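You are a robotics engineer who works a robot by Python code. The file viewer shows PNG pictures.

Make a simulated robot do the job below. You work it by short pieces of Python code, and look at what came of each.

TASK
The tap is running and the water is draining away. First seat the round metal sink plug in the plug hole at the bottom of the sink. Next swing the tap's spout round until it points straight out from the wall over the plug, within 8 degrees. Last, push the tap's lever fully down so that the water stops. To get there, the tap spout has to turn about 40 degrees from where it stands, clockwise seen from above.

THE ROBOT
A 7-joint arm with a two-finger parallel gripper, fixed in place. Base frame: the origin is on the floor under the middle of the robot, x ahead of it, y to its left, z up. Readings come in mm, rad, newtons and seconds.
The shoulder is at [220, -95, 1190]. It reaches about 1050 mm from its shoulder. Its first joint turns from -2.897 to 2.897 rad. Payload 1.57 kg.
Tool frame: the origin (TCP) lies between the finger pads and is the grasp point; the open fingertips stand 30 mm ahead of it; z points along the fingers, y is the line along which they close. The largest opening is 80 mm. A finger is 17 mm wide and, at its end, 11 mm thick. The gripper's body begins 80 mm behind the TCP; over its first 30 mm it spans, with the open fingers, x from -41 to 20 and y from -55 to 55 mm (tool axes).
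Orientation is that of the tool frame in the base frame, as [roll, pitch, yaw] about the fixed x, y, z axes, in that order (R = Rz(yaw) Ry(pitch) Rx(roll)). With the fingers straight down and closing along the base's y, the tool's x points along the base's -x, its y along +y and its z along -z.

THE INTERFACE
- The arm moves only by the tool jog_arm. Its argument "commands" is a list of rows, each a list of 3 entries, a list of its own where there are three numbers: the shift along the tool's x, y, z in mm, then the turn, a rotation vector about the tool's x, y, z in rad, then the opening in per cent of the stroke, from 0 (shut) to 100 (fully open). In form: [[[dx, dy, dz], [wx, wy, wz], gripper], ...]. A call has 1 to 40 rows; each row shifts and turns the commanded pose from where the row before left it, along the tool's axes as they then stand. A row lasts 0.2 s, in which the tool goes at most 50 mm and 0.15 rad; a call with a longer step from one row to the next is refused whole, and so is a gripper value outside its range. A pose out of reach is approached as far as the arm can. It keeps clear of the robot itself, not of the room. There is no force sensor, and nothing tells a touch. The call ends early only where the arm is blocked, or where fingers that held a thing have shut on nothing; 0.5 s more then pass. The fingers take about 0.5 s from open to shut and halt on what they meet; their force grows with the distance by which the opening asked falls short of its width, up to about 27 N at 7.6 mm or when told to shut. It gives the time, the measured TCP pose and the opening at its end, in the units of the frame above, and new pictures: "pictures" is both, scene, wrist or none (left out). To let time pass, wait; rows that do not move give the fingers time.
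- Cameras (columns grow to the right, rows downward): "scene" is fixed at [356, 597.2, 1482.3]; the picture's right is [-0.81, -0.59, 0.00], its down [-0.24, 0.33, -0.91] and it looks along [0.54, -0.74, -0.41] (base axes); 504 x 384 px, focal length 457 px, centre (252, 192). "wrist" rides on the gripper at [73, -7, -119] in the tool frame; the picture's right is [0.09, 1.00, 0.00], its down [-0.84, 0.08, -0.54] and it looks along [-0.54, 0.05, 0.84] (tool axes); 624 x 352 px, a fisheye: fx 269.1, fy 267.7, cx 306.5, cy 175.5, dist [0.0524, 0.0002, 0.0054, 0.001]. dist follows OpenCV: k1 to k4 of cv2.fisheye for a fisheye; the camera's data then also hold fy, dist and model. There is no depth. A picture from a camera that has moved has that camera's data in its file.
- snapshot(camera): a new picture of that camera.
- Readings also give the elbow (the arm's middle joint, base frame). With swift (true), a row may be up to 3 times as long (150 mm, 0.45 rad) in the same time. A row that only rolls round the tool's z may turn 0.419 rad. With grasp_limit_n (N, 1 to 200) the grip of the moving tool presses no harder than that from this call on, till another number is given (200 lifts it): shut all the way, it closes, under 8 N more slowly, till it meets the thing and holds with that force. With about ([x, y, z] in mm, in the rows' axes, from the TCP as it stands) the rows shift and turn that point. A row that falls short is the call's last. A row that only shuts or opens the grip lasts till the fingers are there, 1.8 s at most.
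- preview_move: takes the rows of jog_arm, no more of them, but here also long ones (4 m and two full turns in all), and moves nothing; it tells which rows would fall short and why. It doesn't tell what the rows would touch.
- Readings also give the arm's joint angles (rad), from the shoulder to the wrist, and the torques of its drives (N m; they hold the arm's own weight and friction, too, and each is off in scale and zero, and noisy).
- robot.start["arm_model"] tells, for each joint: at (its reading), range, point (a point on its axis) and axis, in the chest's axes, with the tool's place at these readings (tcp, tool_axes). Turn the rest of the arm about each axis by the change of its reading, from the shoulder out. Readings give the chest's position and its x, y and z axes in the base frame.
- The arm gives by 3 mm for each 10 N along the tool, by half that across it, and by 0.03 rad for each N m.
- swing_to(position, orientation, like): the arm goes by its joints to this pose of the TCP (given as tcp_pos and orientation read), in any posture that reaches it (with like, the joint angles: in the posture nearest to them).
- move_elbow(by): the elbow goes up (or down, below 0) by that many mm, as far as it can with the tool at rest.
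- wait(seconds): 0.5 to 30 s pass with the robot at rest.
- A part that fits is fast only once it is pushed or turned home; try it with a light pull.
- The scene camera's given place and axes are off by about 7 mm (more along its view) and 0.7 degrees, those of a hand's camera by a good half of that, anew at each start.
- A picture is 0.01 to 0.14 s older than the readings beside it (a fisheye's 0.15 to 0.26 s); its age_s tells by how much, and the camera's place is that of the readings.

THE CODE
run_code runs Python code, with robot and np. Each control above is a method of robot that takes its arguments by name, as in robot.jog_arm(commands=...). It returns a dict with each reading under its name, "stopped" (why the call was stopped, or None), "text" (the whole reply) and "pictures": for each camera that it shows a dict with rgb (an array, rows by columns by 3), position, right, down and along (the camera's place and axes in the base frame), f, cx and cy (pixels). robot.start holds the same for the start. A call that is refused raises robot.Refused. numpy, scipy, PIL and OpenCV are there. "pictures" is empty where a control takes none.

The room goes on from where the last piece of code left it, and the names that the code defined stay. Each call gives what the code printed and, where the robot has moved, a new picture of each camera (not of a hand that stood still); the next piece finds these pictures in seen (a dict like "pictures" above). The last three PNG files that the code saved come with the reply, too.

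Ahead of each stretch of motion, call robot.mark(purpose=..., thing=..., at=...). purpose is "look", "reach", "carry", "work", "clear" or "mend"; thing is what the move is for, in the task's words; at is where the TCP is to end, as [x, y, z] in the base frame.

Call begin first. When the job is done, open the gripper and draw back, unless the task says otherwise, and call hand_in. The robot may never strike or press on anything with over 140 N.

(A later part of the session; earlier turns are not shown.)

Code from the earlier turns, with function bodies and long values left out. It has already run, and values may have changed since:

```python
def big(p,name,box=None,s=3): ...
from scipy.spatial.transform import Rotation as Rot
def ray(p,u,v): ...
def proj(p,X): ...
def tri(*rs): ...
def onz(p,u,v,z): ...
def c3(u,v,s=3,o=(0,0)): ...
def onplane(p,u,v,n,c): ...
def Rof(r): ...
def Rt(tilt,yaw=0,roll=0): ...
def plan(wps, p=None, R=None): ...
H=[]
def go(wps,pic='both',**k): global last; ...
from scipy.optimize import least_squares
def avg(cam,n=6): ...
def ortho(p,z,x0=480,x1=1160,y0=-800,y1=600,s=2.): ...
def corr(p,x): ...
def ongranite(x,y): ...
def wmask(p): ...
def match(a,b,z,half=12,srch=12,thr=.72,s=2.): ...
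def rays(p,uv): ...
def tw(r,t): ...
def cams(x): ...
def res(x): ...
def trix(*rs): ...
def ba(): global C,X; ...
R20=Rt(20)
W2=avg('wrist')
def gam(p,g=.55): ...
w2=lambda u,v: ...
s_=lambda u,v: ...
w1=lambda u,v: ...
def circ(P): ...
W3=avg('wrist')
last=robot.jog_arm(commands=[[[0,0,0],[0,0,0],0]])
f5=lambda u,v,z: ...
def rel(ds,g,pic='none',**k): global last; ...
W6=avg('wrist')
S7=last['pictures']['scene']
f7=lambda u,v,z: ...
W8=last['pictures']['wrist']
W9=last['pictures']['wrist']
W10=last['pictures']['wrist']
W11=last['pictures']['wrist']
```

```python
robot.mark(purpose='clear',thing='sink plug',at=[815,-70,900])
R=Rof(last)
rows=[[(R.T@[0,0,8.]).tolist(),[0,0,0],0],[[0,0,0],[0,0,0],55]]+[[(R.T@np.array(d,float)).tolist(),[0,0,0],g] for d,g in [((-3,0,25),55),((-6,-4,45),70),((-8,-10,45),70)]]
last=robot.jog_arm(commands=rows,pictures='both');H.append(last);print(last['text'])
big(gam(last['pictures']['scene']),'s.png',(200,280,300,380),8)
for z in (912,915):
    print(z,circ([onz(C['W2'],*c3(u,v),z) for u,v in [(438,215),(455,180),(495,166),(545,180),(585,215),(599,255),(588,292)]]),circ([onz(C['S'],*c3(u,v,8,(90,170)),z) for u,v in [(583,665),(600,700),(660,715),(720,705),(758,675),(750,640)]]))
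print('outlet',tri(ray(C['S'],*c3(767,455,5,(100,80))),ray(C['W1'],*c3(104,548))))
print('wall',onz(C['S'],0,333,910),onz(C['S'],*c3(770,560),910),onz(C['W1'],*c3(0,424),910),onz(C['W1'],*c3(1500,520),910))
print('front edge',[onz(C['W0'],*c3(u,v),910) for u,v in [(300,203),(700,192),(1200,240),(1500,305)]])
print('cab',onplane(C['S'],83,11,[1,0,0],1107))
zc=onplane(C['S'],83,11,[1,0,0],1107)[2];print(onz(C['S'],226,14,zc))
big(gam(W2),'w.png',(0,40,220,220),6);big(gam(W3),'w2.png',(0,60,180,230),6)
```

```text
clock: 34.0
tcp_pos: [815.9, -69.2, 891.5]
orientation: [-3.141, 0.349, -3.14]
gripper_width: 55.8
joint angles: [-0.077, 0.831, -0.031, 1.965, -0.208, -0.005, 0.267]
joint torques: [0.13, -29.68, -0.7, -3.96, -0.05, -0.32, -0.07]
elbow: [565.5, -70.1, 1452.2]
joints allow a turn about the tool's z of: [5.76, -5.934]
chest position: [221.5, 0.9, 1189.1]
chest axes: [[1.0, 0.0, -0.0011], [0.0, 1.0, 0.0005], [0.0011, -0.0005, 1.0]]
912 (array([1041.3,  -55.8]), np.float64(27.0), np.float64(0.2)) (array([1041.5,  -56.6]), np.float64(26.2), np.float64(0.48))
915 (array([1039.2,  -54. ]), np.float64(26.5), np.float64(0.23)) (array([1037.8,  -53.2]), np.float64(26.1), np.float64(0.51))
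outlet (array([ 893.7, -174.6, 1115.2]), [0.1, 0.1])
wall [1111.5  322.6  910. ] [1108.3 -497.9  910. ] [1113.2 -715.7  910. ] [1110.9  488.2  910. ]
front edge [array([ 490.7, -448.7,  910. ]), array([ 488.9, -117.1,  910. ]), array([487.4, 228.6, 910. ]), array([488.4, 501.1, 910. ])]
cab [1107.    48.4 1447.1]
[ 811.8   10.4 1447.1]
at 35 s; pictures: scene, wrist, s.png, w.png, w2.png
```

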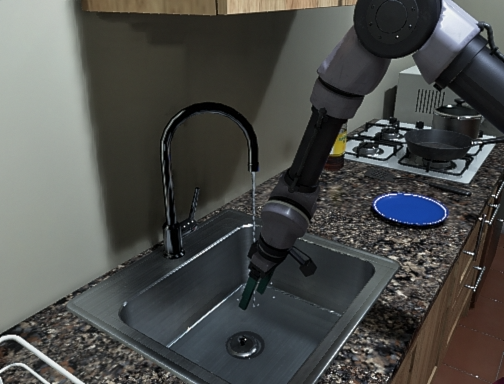

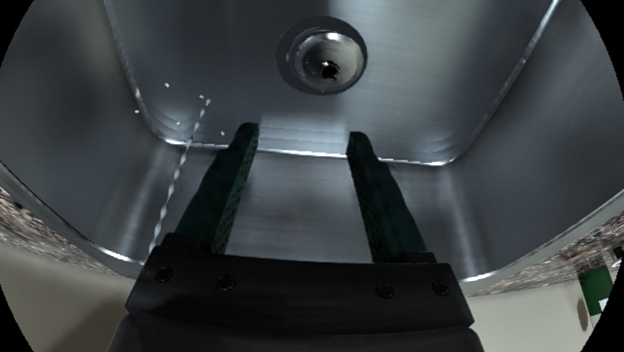

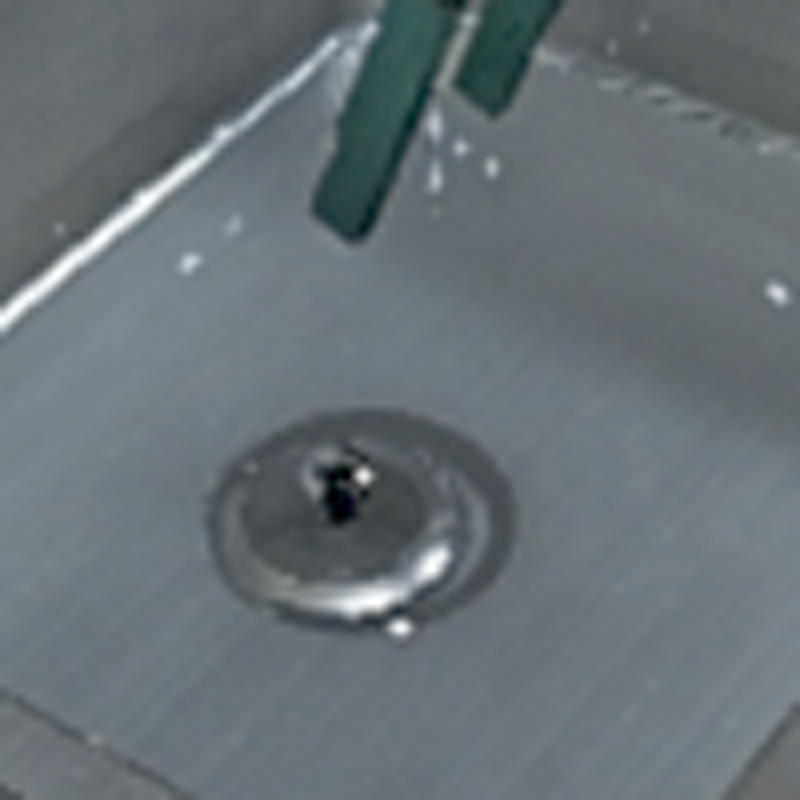

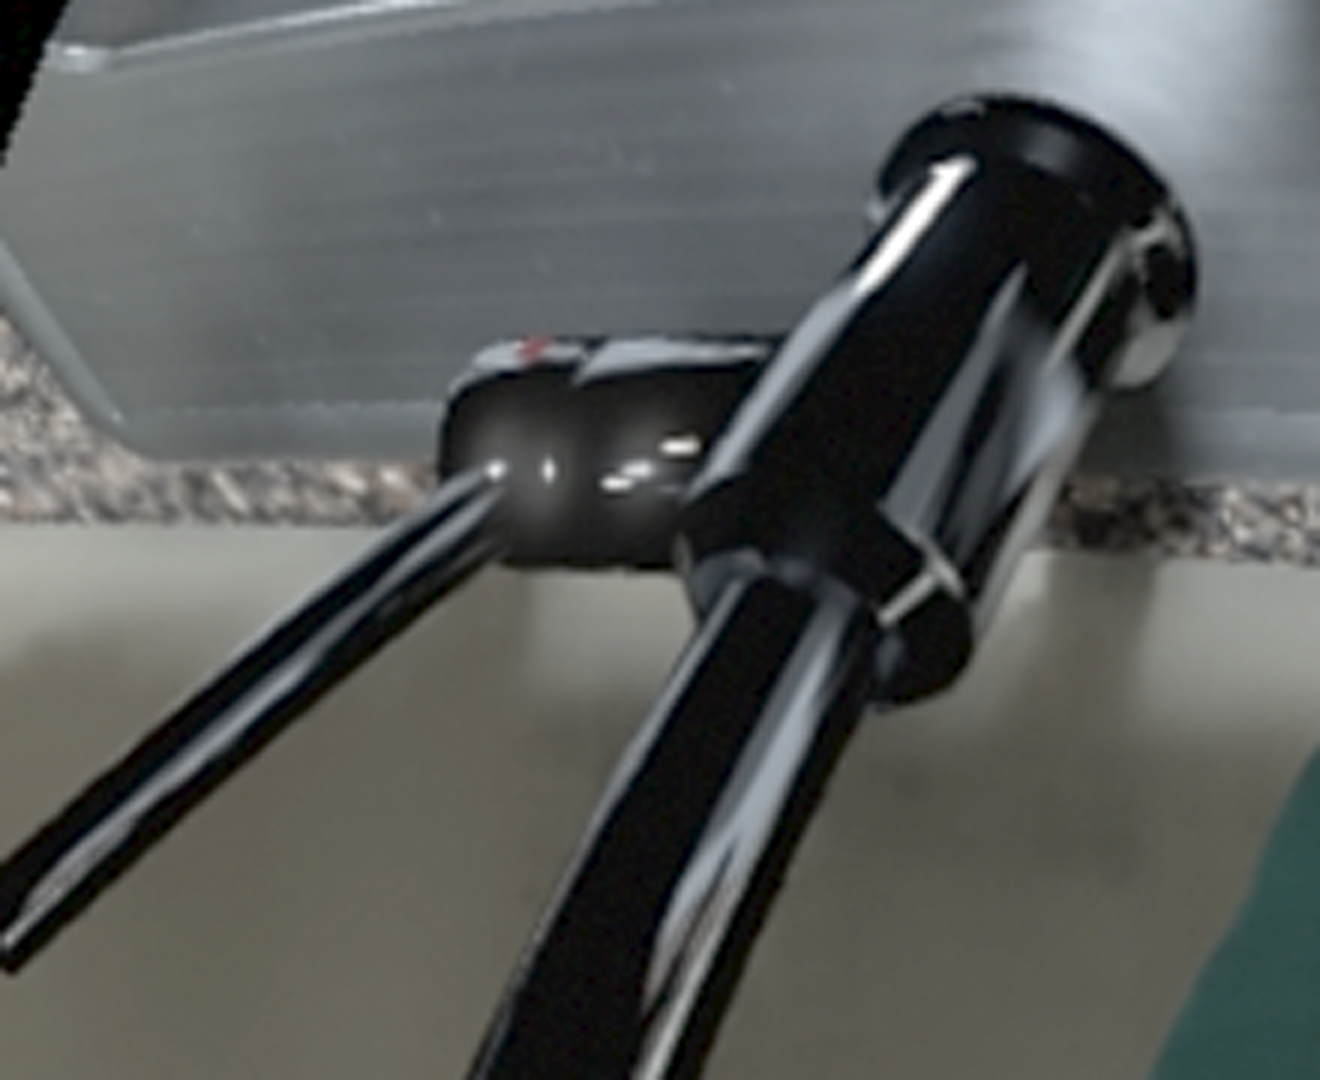

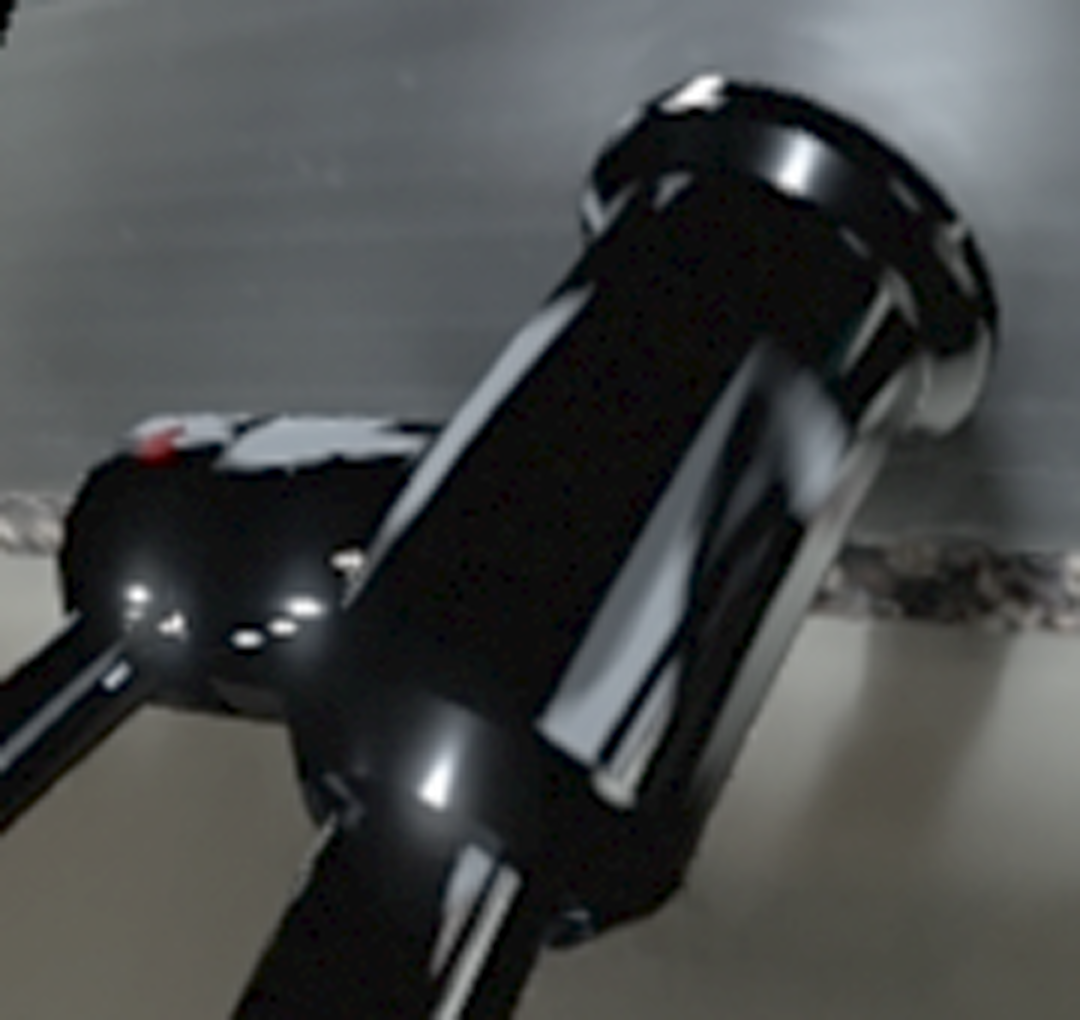

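```python
W12=seen['wrist'];S12=seen['scene']
big(np.hstack([gam(last['pictures']['wrist'])[5:110,265:380],gam(W12)[5:110,265:380]]),'w.png',None,8)
big(np.hstack([gam(S7)[315:372,215:275],gam(S12)[315:372,215:275]]),'s.png',None,14)
```

```text
at 35 s; pictures: w.png, s.png
```

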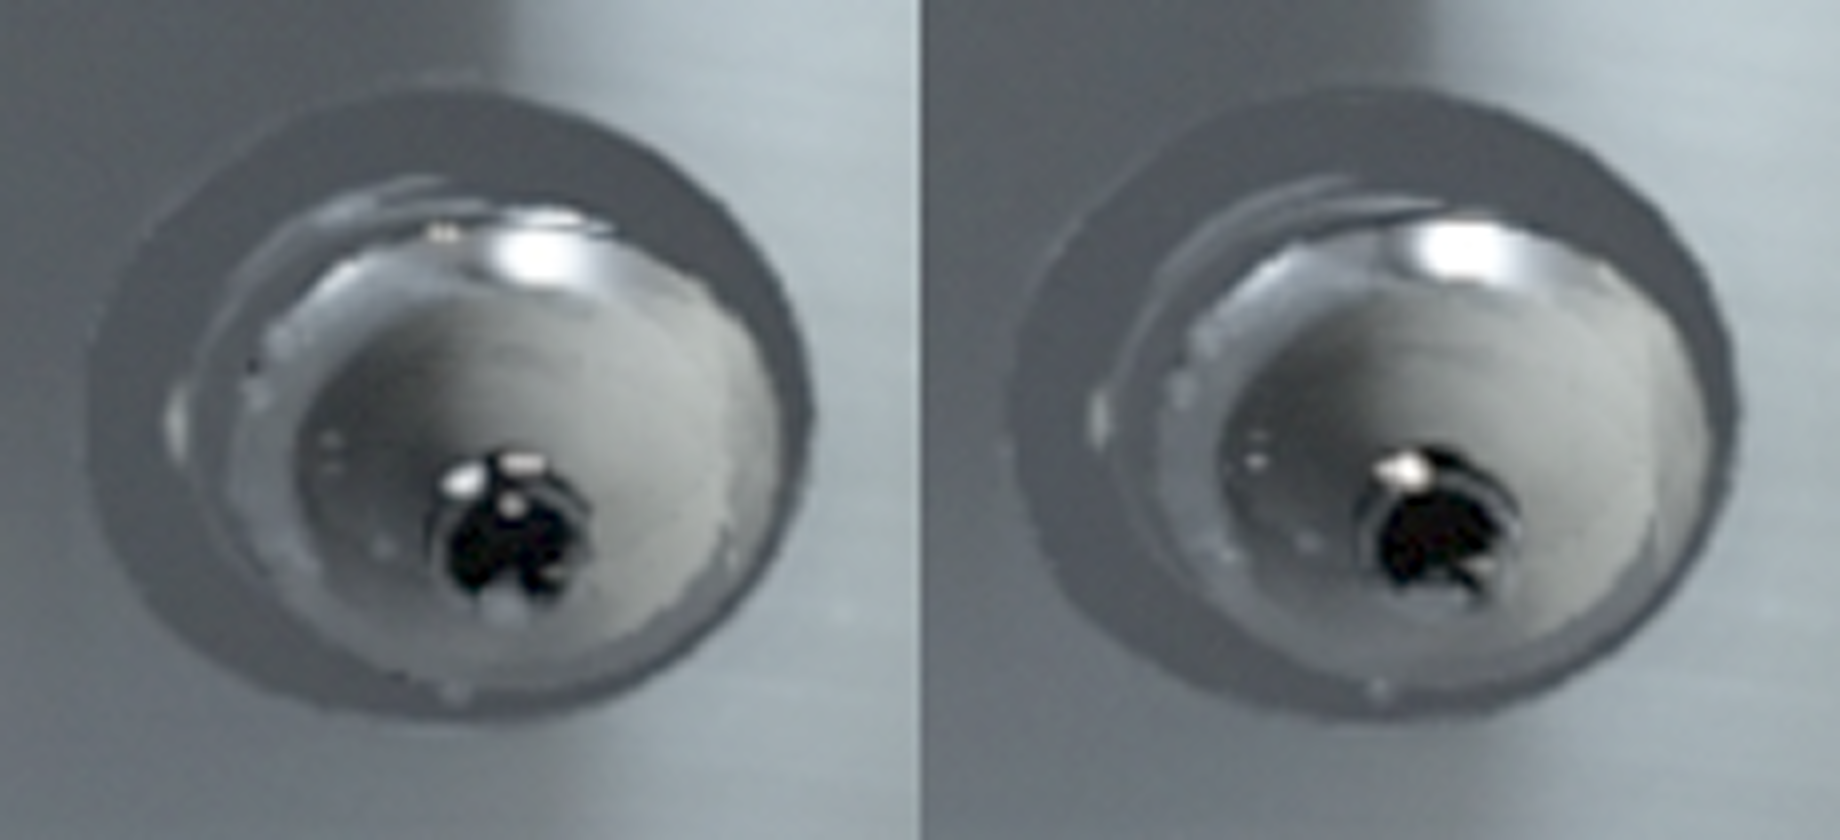

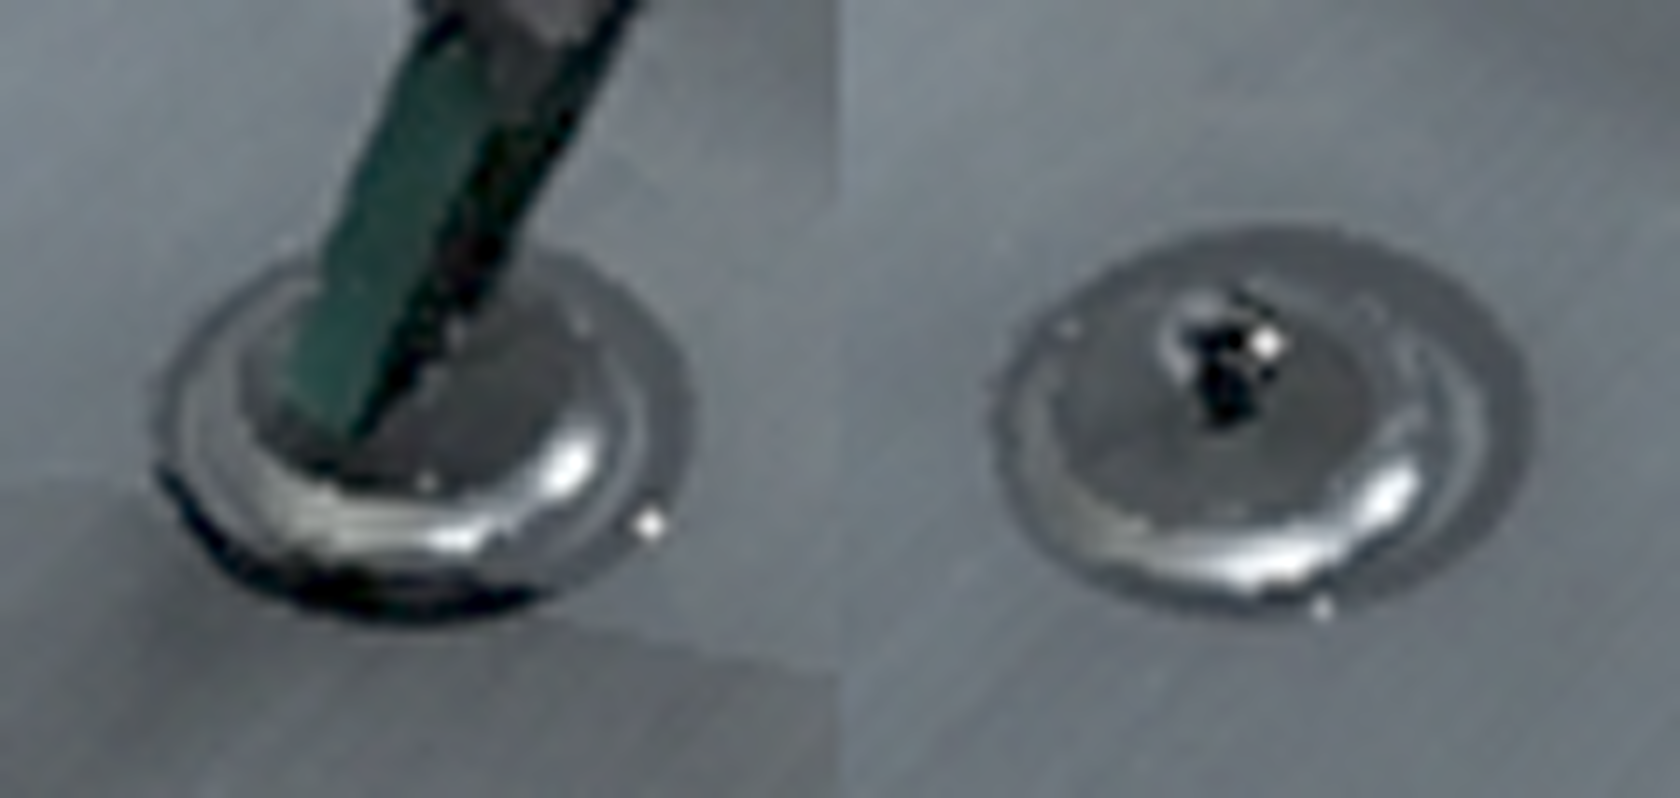

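```python
C12=corr(W12,X[6:12]);f12=lambda u,v,z:onz(C12,*c3(u-920,v,8,(265,5)),z)
fl=circ([f12(u,v,739.5) for u,v in [(1007,430),(1050,255),(1180,135),(1370,86),(1560,135),(1690,260),(1740,420),(1690,585),(1560,690),(1390,722),(1200,685),(1060,570)]])
pl=circ([f12(u,v,742) for u,v in [(1155,460),(1195,330),(1290,245),(1450,212),(1600,262),(1685,350),(1708,450),(1665,590),(1560,668),(1420,690),(1270,640),(1180,555)]])
print(fl,pl)
off=pl[0]-fl[0];print(off)
tgt=np.array([830.2+off[0],-55.4+off[1],784.0])
robot.mark(purpose='mend',thing='sink plug',at=tgt.tolist())
cur=np.array([830.4,-55.3,782.8])+W12['position']-W6['position'];print(cur,last['tcp_pos'])
cur=(cur+np.array(last['tcp_pos']))/2;d=tgt-cur
rel([(d[0]*.5,d[1]*.55,d[2]*.3),(d[0]*.4,d[1]*.45,d[2]*.3),(d[0]*.1,0,d[2]*.2),(0,0,d[2]*.13),(0,0,d[2]*.07)],50)
W13=robot.snapshot(camera='wrist')['pictures']['wrist'];print(W13['position']-W6['position'])
big(np.hstack([gam(W6)[20:200,220:390],gam(W13)[20:200,220:390]]),'w.png',None,5)
```

```text
(array([836.3, -55.2]), np.float64(45.1), np.float64(0.62)) (array([838.6, -47.7]), np.float64(34.1), np.float64(0.44))
[2.3 7.5]
[814.3 -68.7 891.2] [815.9, -69.2, 891.5]
stopped: None [832.2, -50.2, 783.2] [-3.139, 0.348, -3.14] 39.4 [-0.03, -32.03, -1.53, -3.23, 0.01, -0.2, -0.06]
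[0.4 7.  1.3]
at 37 s; pictures: scene, wrist, w.png
```

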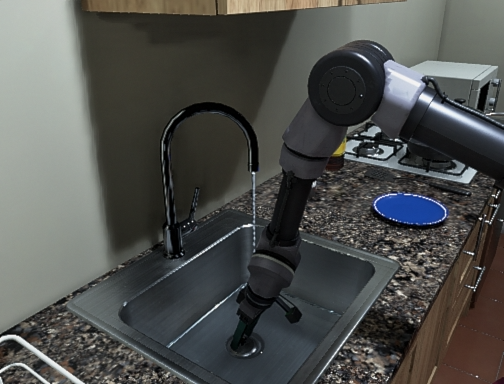

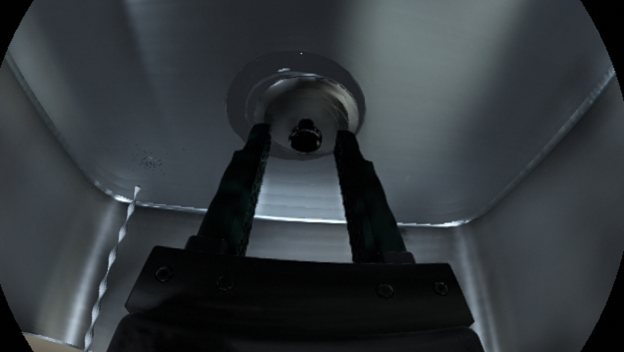

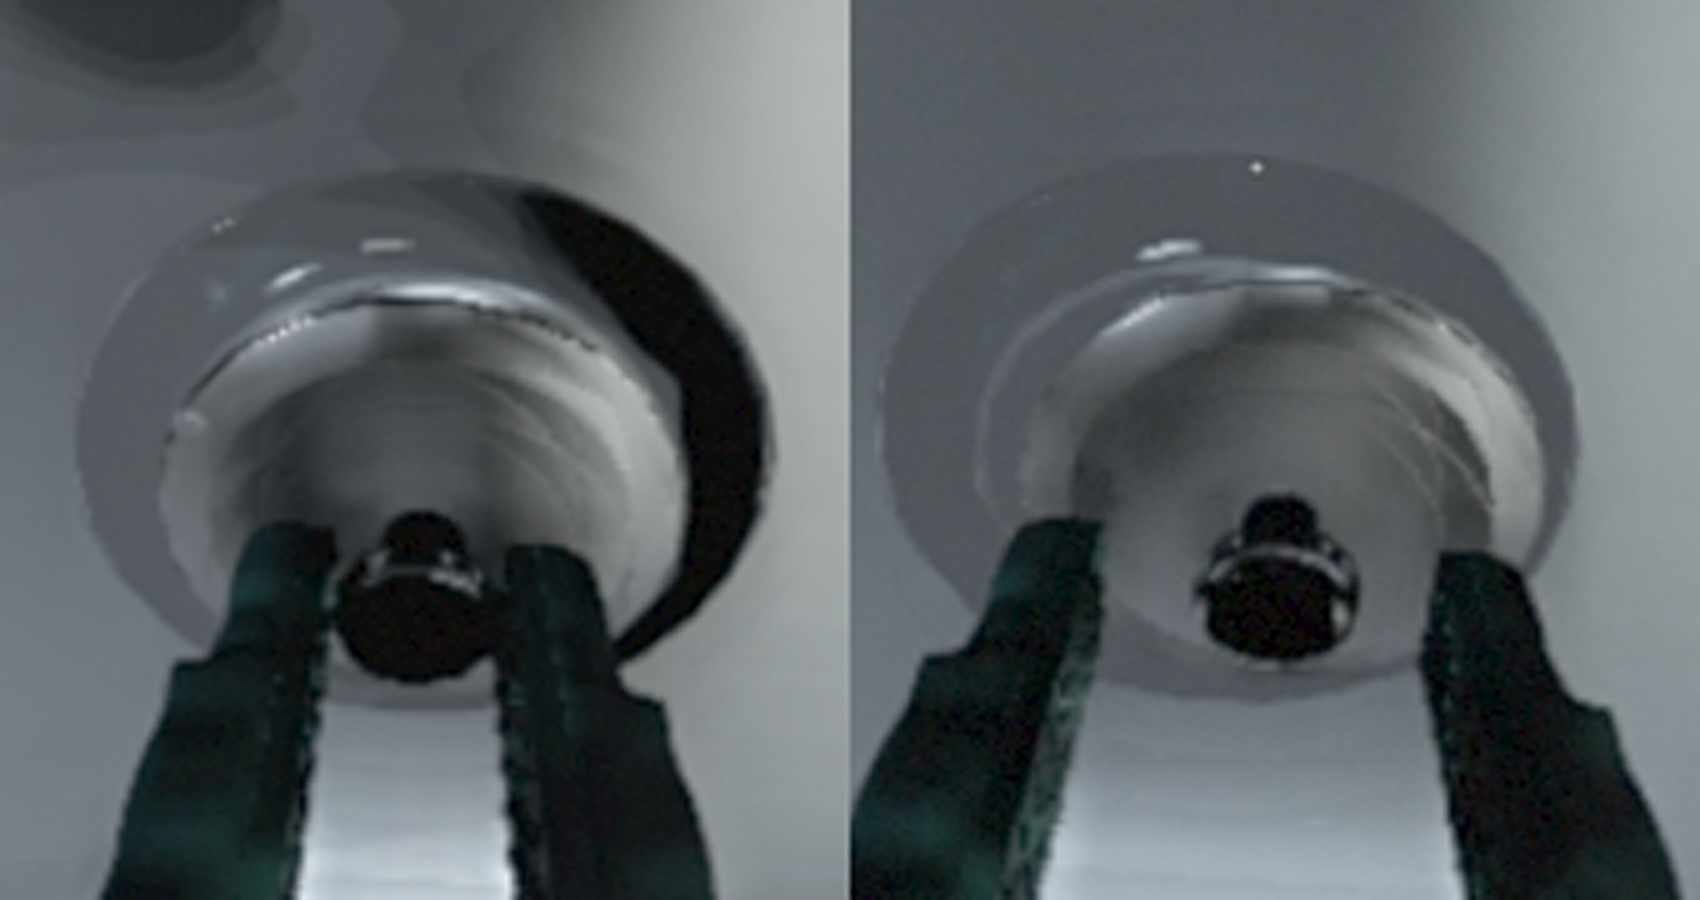

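```python
C13=corr(W13,X[6:12]);f13=lambda u,v,z:onz(C13,*c3(u-850,v,5,(220,20)),z)
fl=circ([f13(u,v,739.5) for u,v in [(975,615),(905,525),(880,410),(920,290),(1020,205),(1140,160),(1250,153),(1380,188),(1495,270),(1560,365),(1580,450),(1545,560),(1380,685),(1250,701)]])
pl=circ([f13(u,v,742) for u,v in [(1025,455),(1045,385),(1120,310),(1210,271),(1290,263),(1390,283),(1480,335),(1530,405),(1543,475),(1520,560)]])
print(fl,pl)
dx=fl[0][0]-pl[0][0];dy=fl[0][1]-(pl[0][1]-1.1);print(dx,dy)
robot.mark(purpose='mend',thing='sink plug',at=[830.4,-55.3,784])
rel([(0,0,0),(0,0,4),(dx,dy,0),(0,0,-3),(0,0,-2)],0)
W14=robot.snapshot(camera='wrist')['pictures']['wrist'];print(W14['position']-W6['position'])
big(np.hstack([gam(W6)[20:200,220:390],gam(W14)[20:200,220:390]]),'w.png',None,5)
```

```text
(array([837.4, -55.2]), np.float64(45.8), np.float64(0.43)) (array([836.5, -47.4]), np.float64(33.4), np.float64(0.22))
0.8999999999999773 -6.700000000000003
stopped: None [832.4, -54.8, 783.9] [-3.139, 0.348, -3.14] 19.9 [-0.42, -30.25, -1.87, -2.96, 0.08, -0.09, 0.02]
[2.2 0.2 1.5]
at 39 s; pictures: scene, wrist, w.png
```

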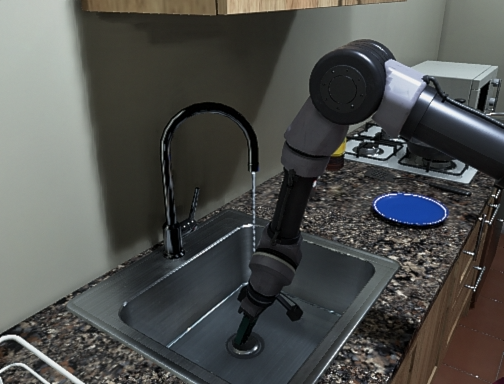

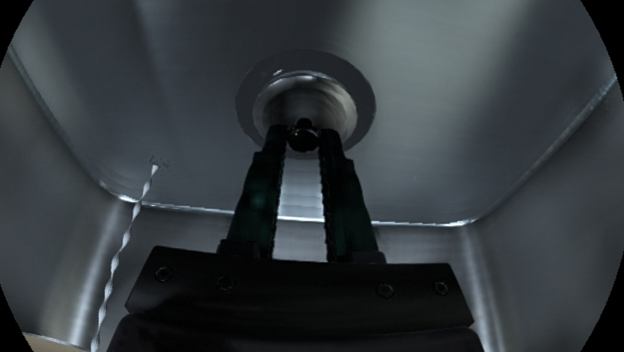

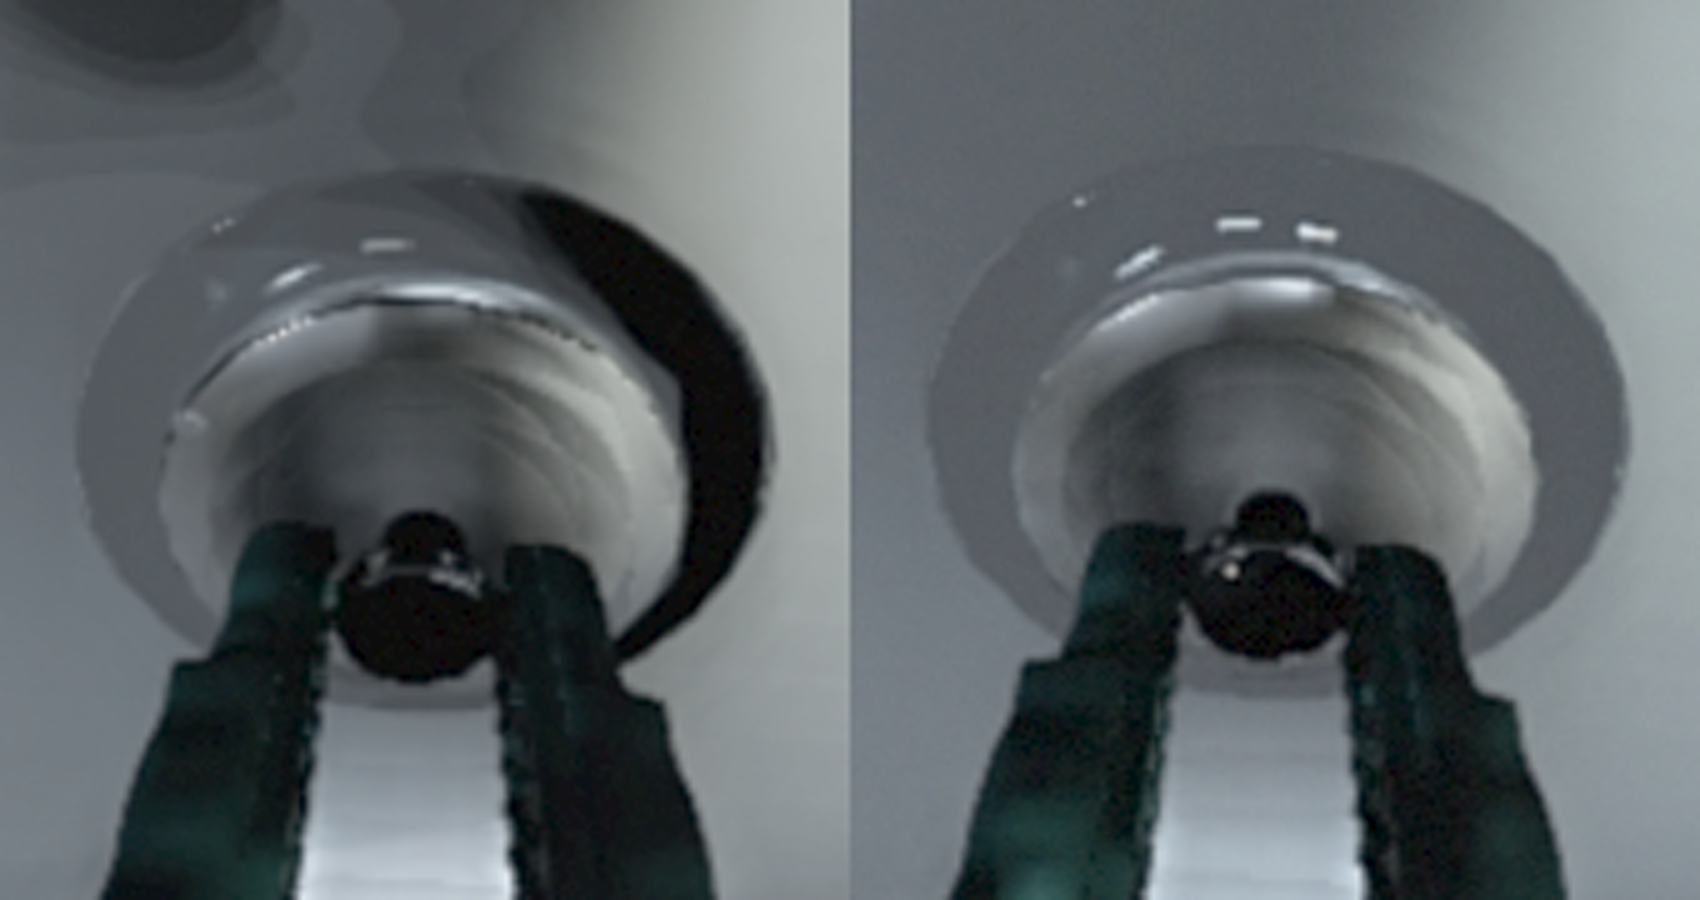

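```python
robot.mark(purpose='clear',thing='sink plug',at=[815,-70,900])
rel([(0,0,0)],55,pic='wrist')
W15=last['pictures']['wrist']
big(np.hstack([gam(W14)[20:200,220:390],gam(W15)[20:200,220:390]]),'w.png',None,5)
AX=np.array([1041,-55.7,0]);sp=np.array([894,-175,1148.])
Rs=Rt(62,39)
def rz(a): return Rot.from_euler('z',a,degrees=True).as_matrix()
path=[((830,-56,830),R20,55,25),((800,-85,950),Rt(28,6),70,45),((790,-170,1100),Rt(48,25),70,45),(sp-100*Rs[:,2],Rs,70,35)]
pv=path+[(sp,Rs,70,100)]+[(AX+rz(-a)@(sp-AX),rz(-a)@Rs,70,100) for a in (13,26,39)]
print(robot.preview_move(commands=plan(pv))['text'])
am=robot.start['arm_model']
def fk(q):
    T=np.eye(4);P=[]
    for i in range(7):
        a=np.array(am['axis'][i]);p=np.array(am['point'][i]);P.append((T@np.r_[p,1])[:3])
        Rr=Rot.from_rotvec(a*(q[i]-am['at'][i])).as_matrix();E=np.eye(4);E[:3,:3]=Rr;E[:3,3]=p-Rr@p;T=T@E
    c=np.array([221,0,1189.6])
    return np.array(P)+c,(T@np.r_[am['tcp'],1])[:3]+c,T[:3,:3]@np.array(am['tool_axes']).T
def ik(p,R,q0):
    f=lambda q:(lambda o:np.r_[o[1]-p,300*Rot.from_matrix(o[2]@R.T).as_rotvec(),3*(q-q0)])(fk(q))
    return least_squares(f,q0).x
q=np.array(last['joint angles'])
for p_,R_,_,_ in pv:
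    q=ik(np.array(p_,float),R_,q);P=fk(q)[0];print(q.round(2),P[3].round(),P[5].round())
```

```text
stopped: None [833.2, -54.3, 783.2] [-3.138, 0.347, -3.14] 43.7 [0.12, -31.93, -1.29, -3.52, 0.0, -0.39, -0.11]
every row is in reach
[-0.11  0.98 -0.05  1.87 -0.17 -0.06  0.29] [ 602.  -54. 1398.] [ 753.  -56. 1041.]
[ 0.01  0.69  0.01  2.11 -0.26 -0.18  0.25] [ 529.  -97. 1499.] [ 695.  -96. 1149.]
[ 0.35  0.44  0.02  2.2  -1.14 -0.65  0.85] [ 427. -170. 1567.] [ 638. -241. 1250.]
[ 0.55  0.47  0.03  1.94 -1.37 -1.13  1.16] [ 419. -215. 1560.] [ 671. -356. 1301.]
[ 0.43  0.61  0.07  1.84 -1.28 -0.99  1.07] [ 477. -208. 1524.] [ 740. -300. 1254.]
[ 0.29  0.5   0.03  2.06 -0.9  -0.82  0.8 ] [ 454. -164. 1553.] [ 692. -226. 1254.]
[ 0.04  0.43 -0.08  2.19 -0.38 -0.72  0.53] [ 439. -106. 1568.] [ 663. -143. 1254.]
[-0.3   0.43 -0.25  2.22  0.2  -0.66  0.27] [ 429.  -39. 1570.] [ 653.  -56. 1254.]
at 40 s; pictures: scene, wrist, w.png
```

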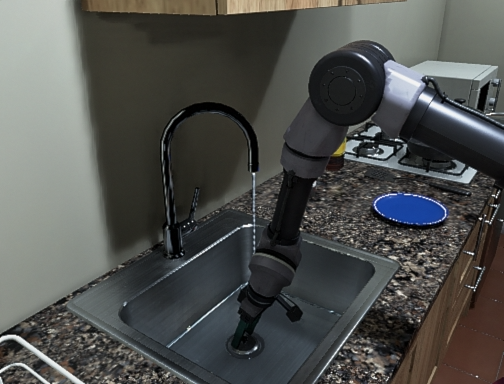

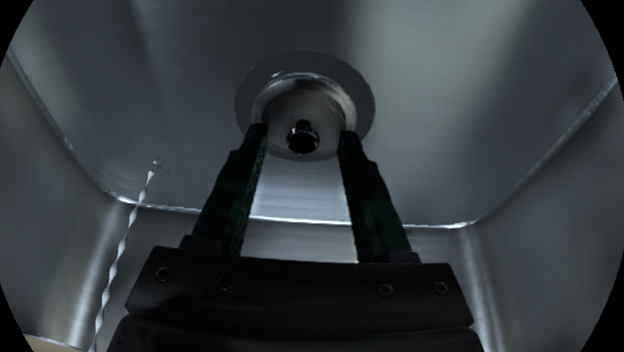

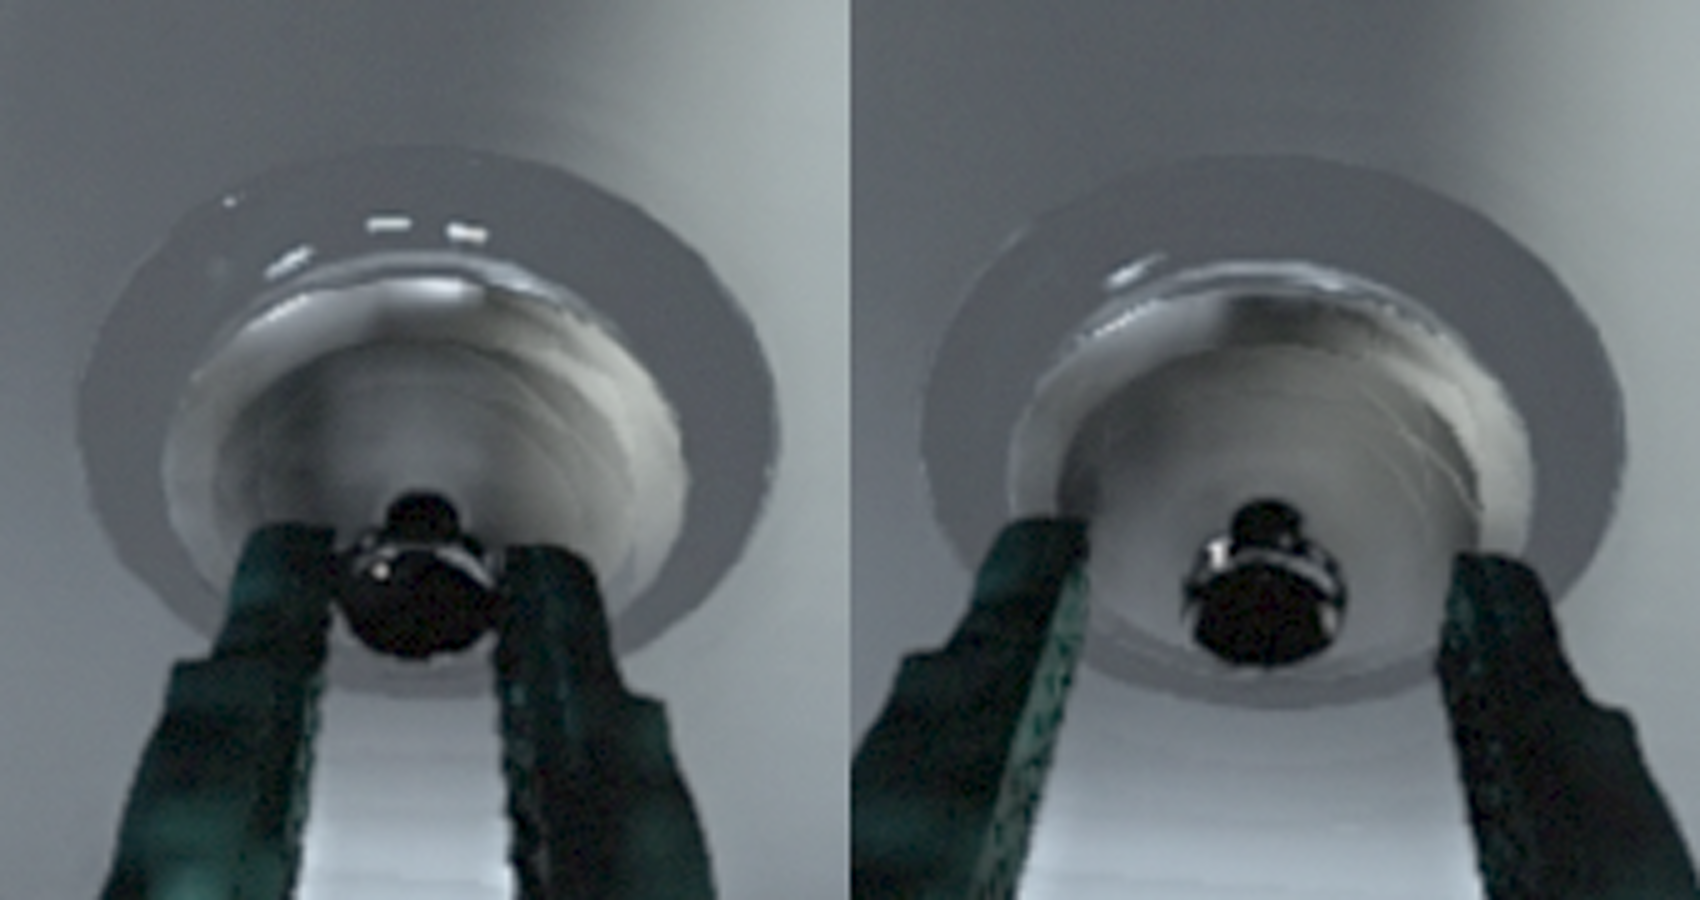

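```python
robot.mark(purpose='reach',thing='tap spout',at=sp.tolist())
r=go(path,pic='none')
W16=robot.snapshot(camera='wrist')['pictures']['wrist'];S16=robot.snapshot(camera='scene')['pictures']['scene']
C16=corr(W16,X[6:12])
print(proj(C16,[[894,-175,1115],[894,-175,1148],[1041,-55.7,912],[1013.8,-121.3,1063.2]])*3+1)
big(gam(W16,.7),'w.png');big(gam(S16),'s.png',(215,315,275,372),10)
```

```text
13 rows; stopped: None
clock: 44.2
tcp_pos: [823.1, -232.1, 1194.0]
orientation: [3.136, 1.082, -2.466]
gripper_width: 55.5
joint angles: [1.089, 0.572, 0.731, 1.946, -1.726, -0.764, 1.152]
joint torques: [-0.36, -23.45, 6.2, -6.01, 0.36, -0.33, -0.04]
elbow: [364.3, -316.0, 1540.9]
joints allow a turn about the tool's z of: [1.745, -4.712]
chest position: [220.0, -0.1, 1189.1]
chest axes: [[1.0, 0.0, -0.0009], [0.0, 1.0, 0.0012], [0.0009, -0.0012, 1.0]]
[[920.613 195.327]
 [911.332 304.929]
 [934.574 -30.605]
 [842.533 168.448]]
at 45 s; pictures: scene, wrist, w.png, s.png
```

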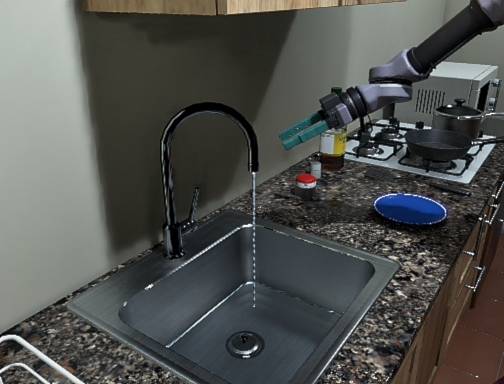

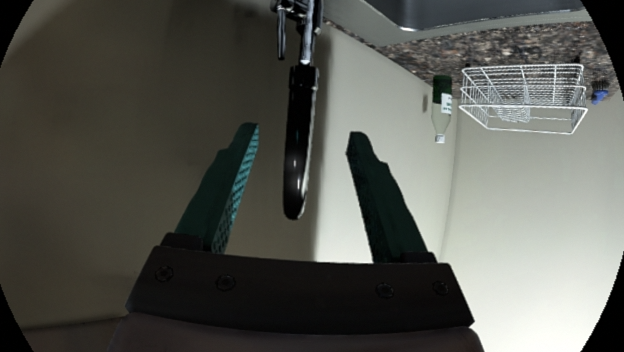

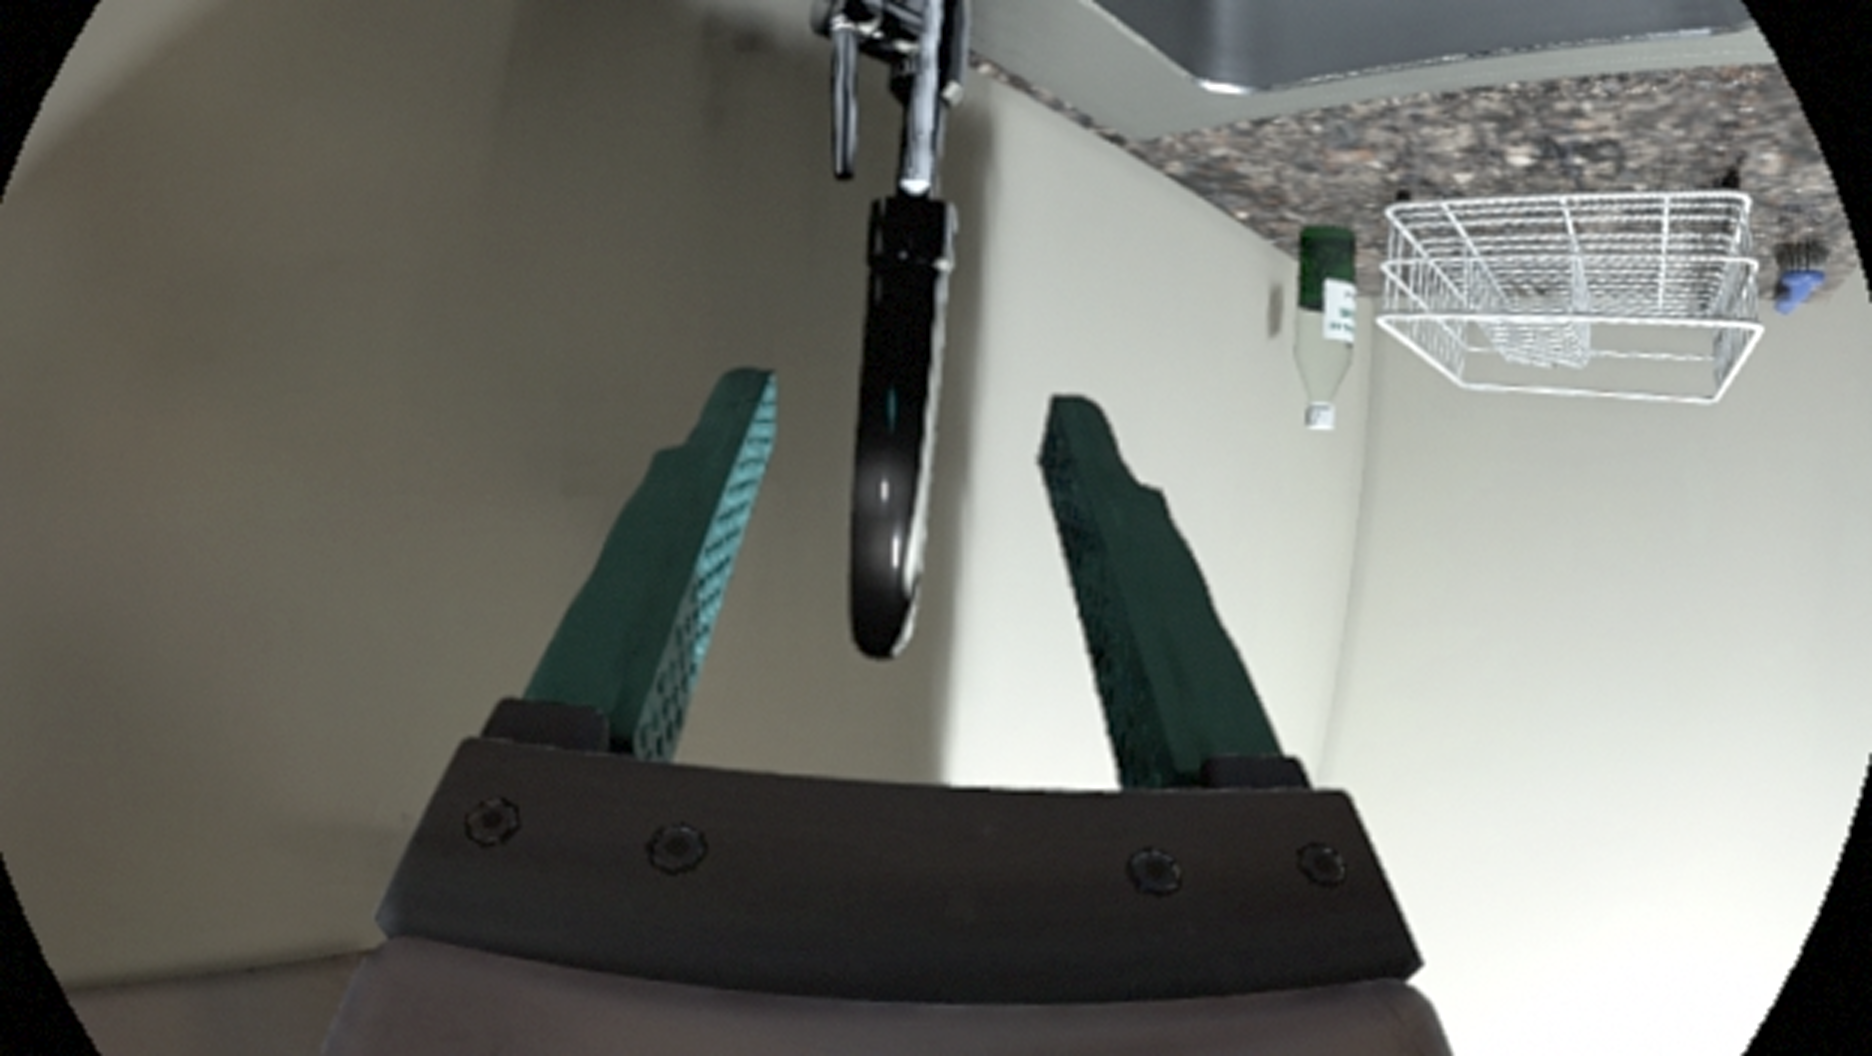

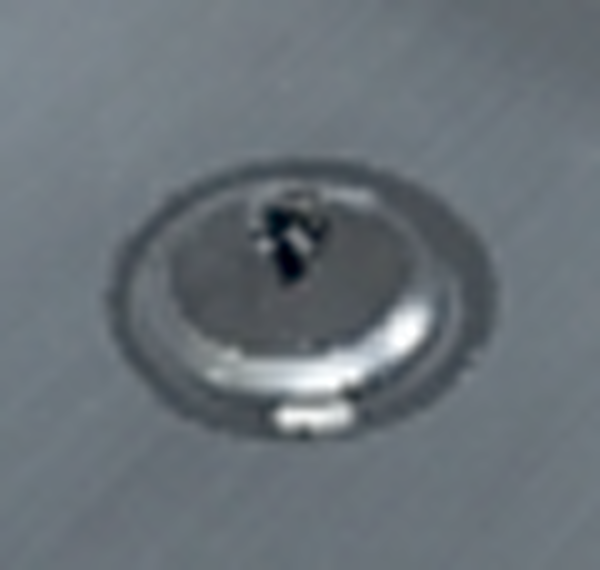

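```python
C15=corr(W15,X[6:12])
print('knob',tri(ray(C['S'],*c3(290,228,10,(215,315))),ray(C15,*c3(1265-850,596,5,(220,20)))))
print('stem',tri(ray(C['S'],*c3(290,272,10,(215,315))),ray(C15,*c3(1267-850,530,5,(220,20)))))
print('flange',circ([onz(C['S'],*c3(u,v,10,(215,315)),739.5) for u,v in [(107,310),(135,228),(205,177),(305,157),(400,178),(470,230),(498,300),(475,370),(400,425),(300,441),(200,422),(130,372)]]),
 circ([onz(C15,*c3(u-850,v,5,(220,20)),739.5) for u,v in [(975,580),(920,430),(960,300),(1060,208),(1180,160),(1290,153),(1420,188),(1540,272),(1610,375),(1626,450),(1565,585),(1400,690),(1270,710),(1130,688)]]))
print('outlet',tri(ray(C['S'],*c3(767,455,5,(100,80))),ray(C['W1'],*c3(104,548)),ray(C16,*c3(914,208))))
print('levertip',tri(ray(C['S'],*c3(571,218,12,(150,170))),ray(C['W1'],*c3(170,797,8,(130,100))),ray(C16,*c3(843,174))))
print('leverroot',tri(ray(C['S'],*c3(497,600,12,(150,170))),ray(C['W1'],*c3(388,428,8,(130,100))),ray(C16,*c3(845,28)),ray(C['W2'],*c3(485,500,6,(0,40)))))
# hub silhouette: cylinder along y
def hub(obs):
    def f(x):
        r=[]
        for (o,d) in obs:
            n=np.array([d[2],-d[0]]);n/=np.linalg.norm(n);r.append(abs(n@(x[:2]-o[[0,2]]))-x[2])
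        return r+[(x[0]-1041)*.3]
    s=least_squares(f,[1041,962,18]);return s.x,s.fun
C3=corr(W3,X[6:12])
print(hub([ray(C['W2'],*c3(640,336,6,(0,40))),ray(C['W2'],*c3(620,570,6,(0,40))),ray(C3,*c3(300,415,6,(0,60))),ray(C3,*c3(230,715,6,(0,60))),ray(C['W1'],*c3(520,300,8,(130,100))),ray(C['W1'],*c3(440,475,8,(130,100))),ray(C['S'],*c3(400,612,12,(150,170))),ray(C['S'],*c3(460,770,12,(150,170)))]))
```

```text
knob (array([838. , -54.8, 761.4]), [0.4, 0.4])
stem (array([838.5, -54.9, 748.7]), [0.1, 0.1])
flange (array([838.1, -58.7]), np.float64(45.2), np.float64(0.63)) (array([838.2, -55.5]), np.float64(45.7), np.float64(0.62))
outlet (array([ 894.7, -175.3, 1116.2]), [1.5, 1.3, 2.8])
levertip (array([1013.2, -120.6, 1064.4]), [0.2, 1.3, 1.5])
leverroot (array([1034. , -114.8,  978.1]), [0.1, 1.4, 1.5, 1.0])
(array([1040.89 ,  960.878,   16.603]), array([-0.182, -0.066,  1.256, -1.088, -0.551,  0.564,  0.581, -0.514, -0.033]))
at 45 s; pictures: none, as the robot has not moved
```

```python
sp=np.array([895,-176.2,1148.])
robot.mark(purpose='reach',thing='tap spout',at=(sp-8*Rs[:,2]).tolist())
rows=plan([(sp-28*Rs[:,2],Rs,70,30),(sp-8*Rs[:,2],Rs,70,12)])+[[[0,0,0],[0,0,0],0]]
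last=robot.jog_arm(commands=rows,pictures='both',grasp_limit_n=12);H.append(last);print(last['text'])
```

```text
clock: 48.2
tcp_pos: [891.8, -178.3, 1151.4]
orientation: [-3.139, 1.081, -2.462]
gripper_width: 22.8
joint angles: [0.913, 0.719, 0.728, 1.848, -1.698, -0.581, 1.037]
joint torques: [-0.18, -25.66, 6.76, -5.5, 0.26, -0.27, -0.04]
elbow: [430.8, -326.1, 1499.0]
joints allow a turn about the tool's z of: [1.92, -4.712]
chest position: [220.0, 0.0, 1189.1]
chest axes: [[1.0, 0.0, -0.0009], [0.0, 1.0, 0.0012], [0.0009, -0.0012, 1.0]]
at 48 s; pictures: scene, wrist
```

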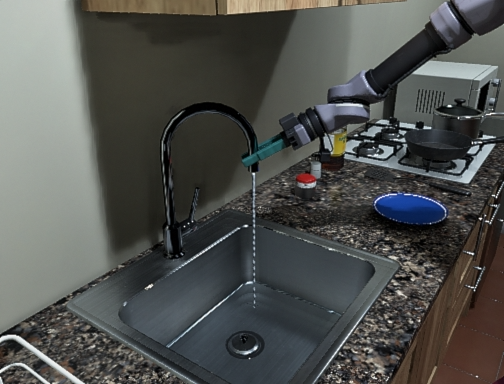

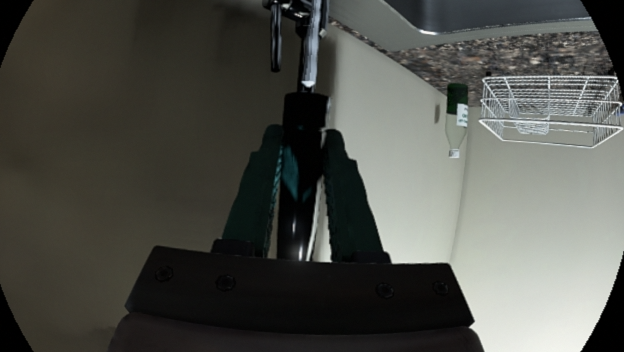

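```python
W17=last['pictures']['wrist']
p0=np.array(last['tcp_pos']);R0=Rof(last)
ang=np.degrees(np.arctan2(AX[1]-p0[1],AX[0]-p0[0]));print(ang)
fr=np.array([.03,.09,.17,.27,.38,.5,.62,.73,.83,.91,.97,1])
wp=[(AX+rz(-a)@(p0-AX),rz(-a)@R0,0,40) for a in ang*fr]
robot.mark(purpose='work',thing='tap spout',at=wp[-1][0].tolist())
r=go(wp)
```

```text
39.41048644659053
12 rows; stopped: None
clock: 51.0
tcp_pos: [845.6, -57.2, 1151.4]
orientation: [3.141, 1.078, 3.132]
gripper_width: 22.8
joint angles: [0.185, 0.412, 0.325, 2.236, 0.478, -0.693, -0.127]
joint torques: [-0.65, -22.26, 2.13, -7.59, -0.25, -1.36, -0.11]
elbow: [426.3, -123.3, 1573.1]
joints allow a turn about the tool's z of: [4.538, -5.934]
chest position: [221.1, 0.3, 1188.2]
chest axes: [[1.0, 0.0, -0.0009], [0.0, 1.0, 0.0006], [0.0009, -0.0006, 1.0]]
at 52 s; pictures: scene, wrist
```

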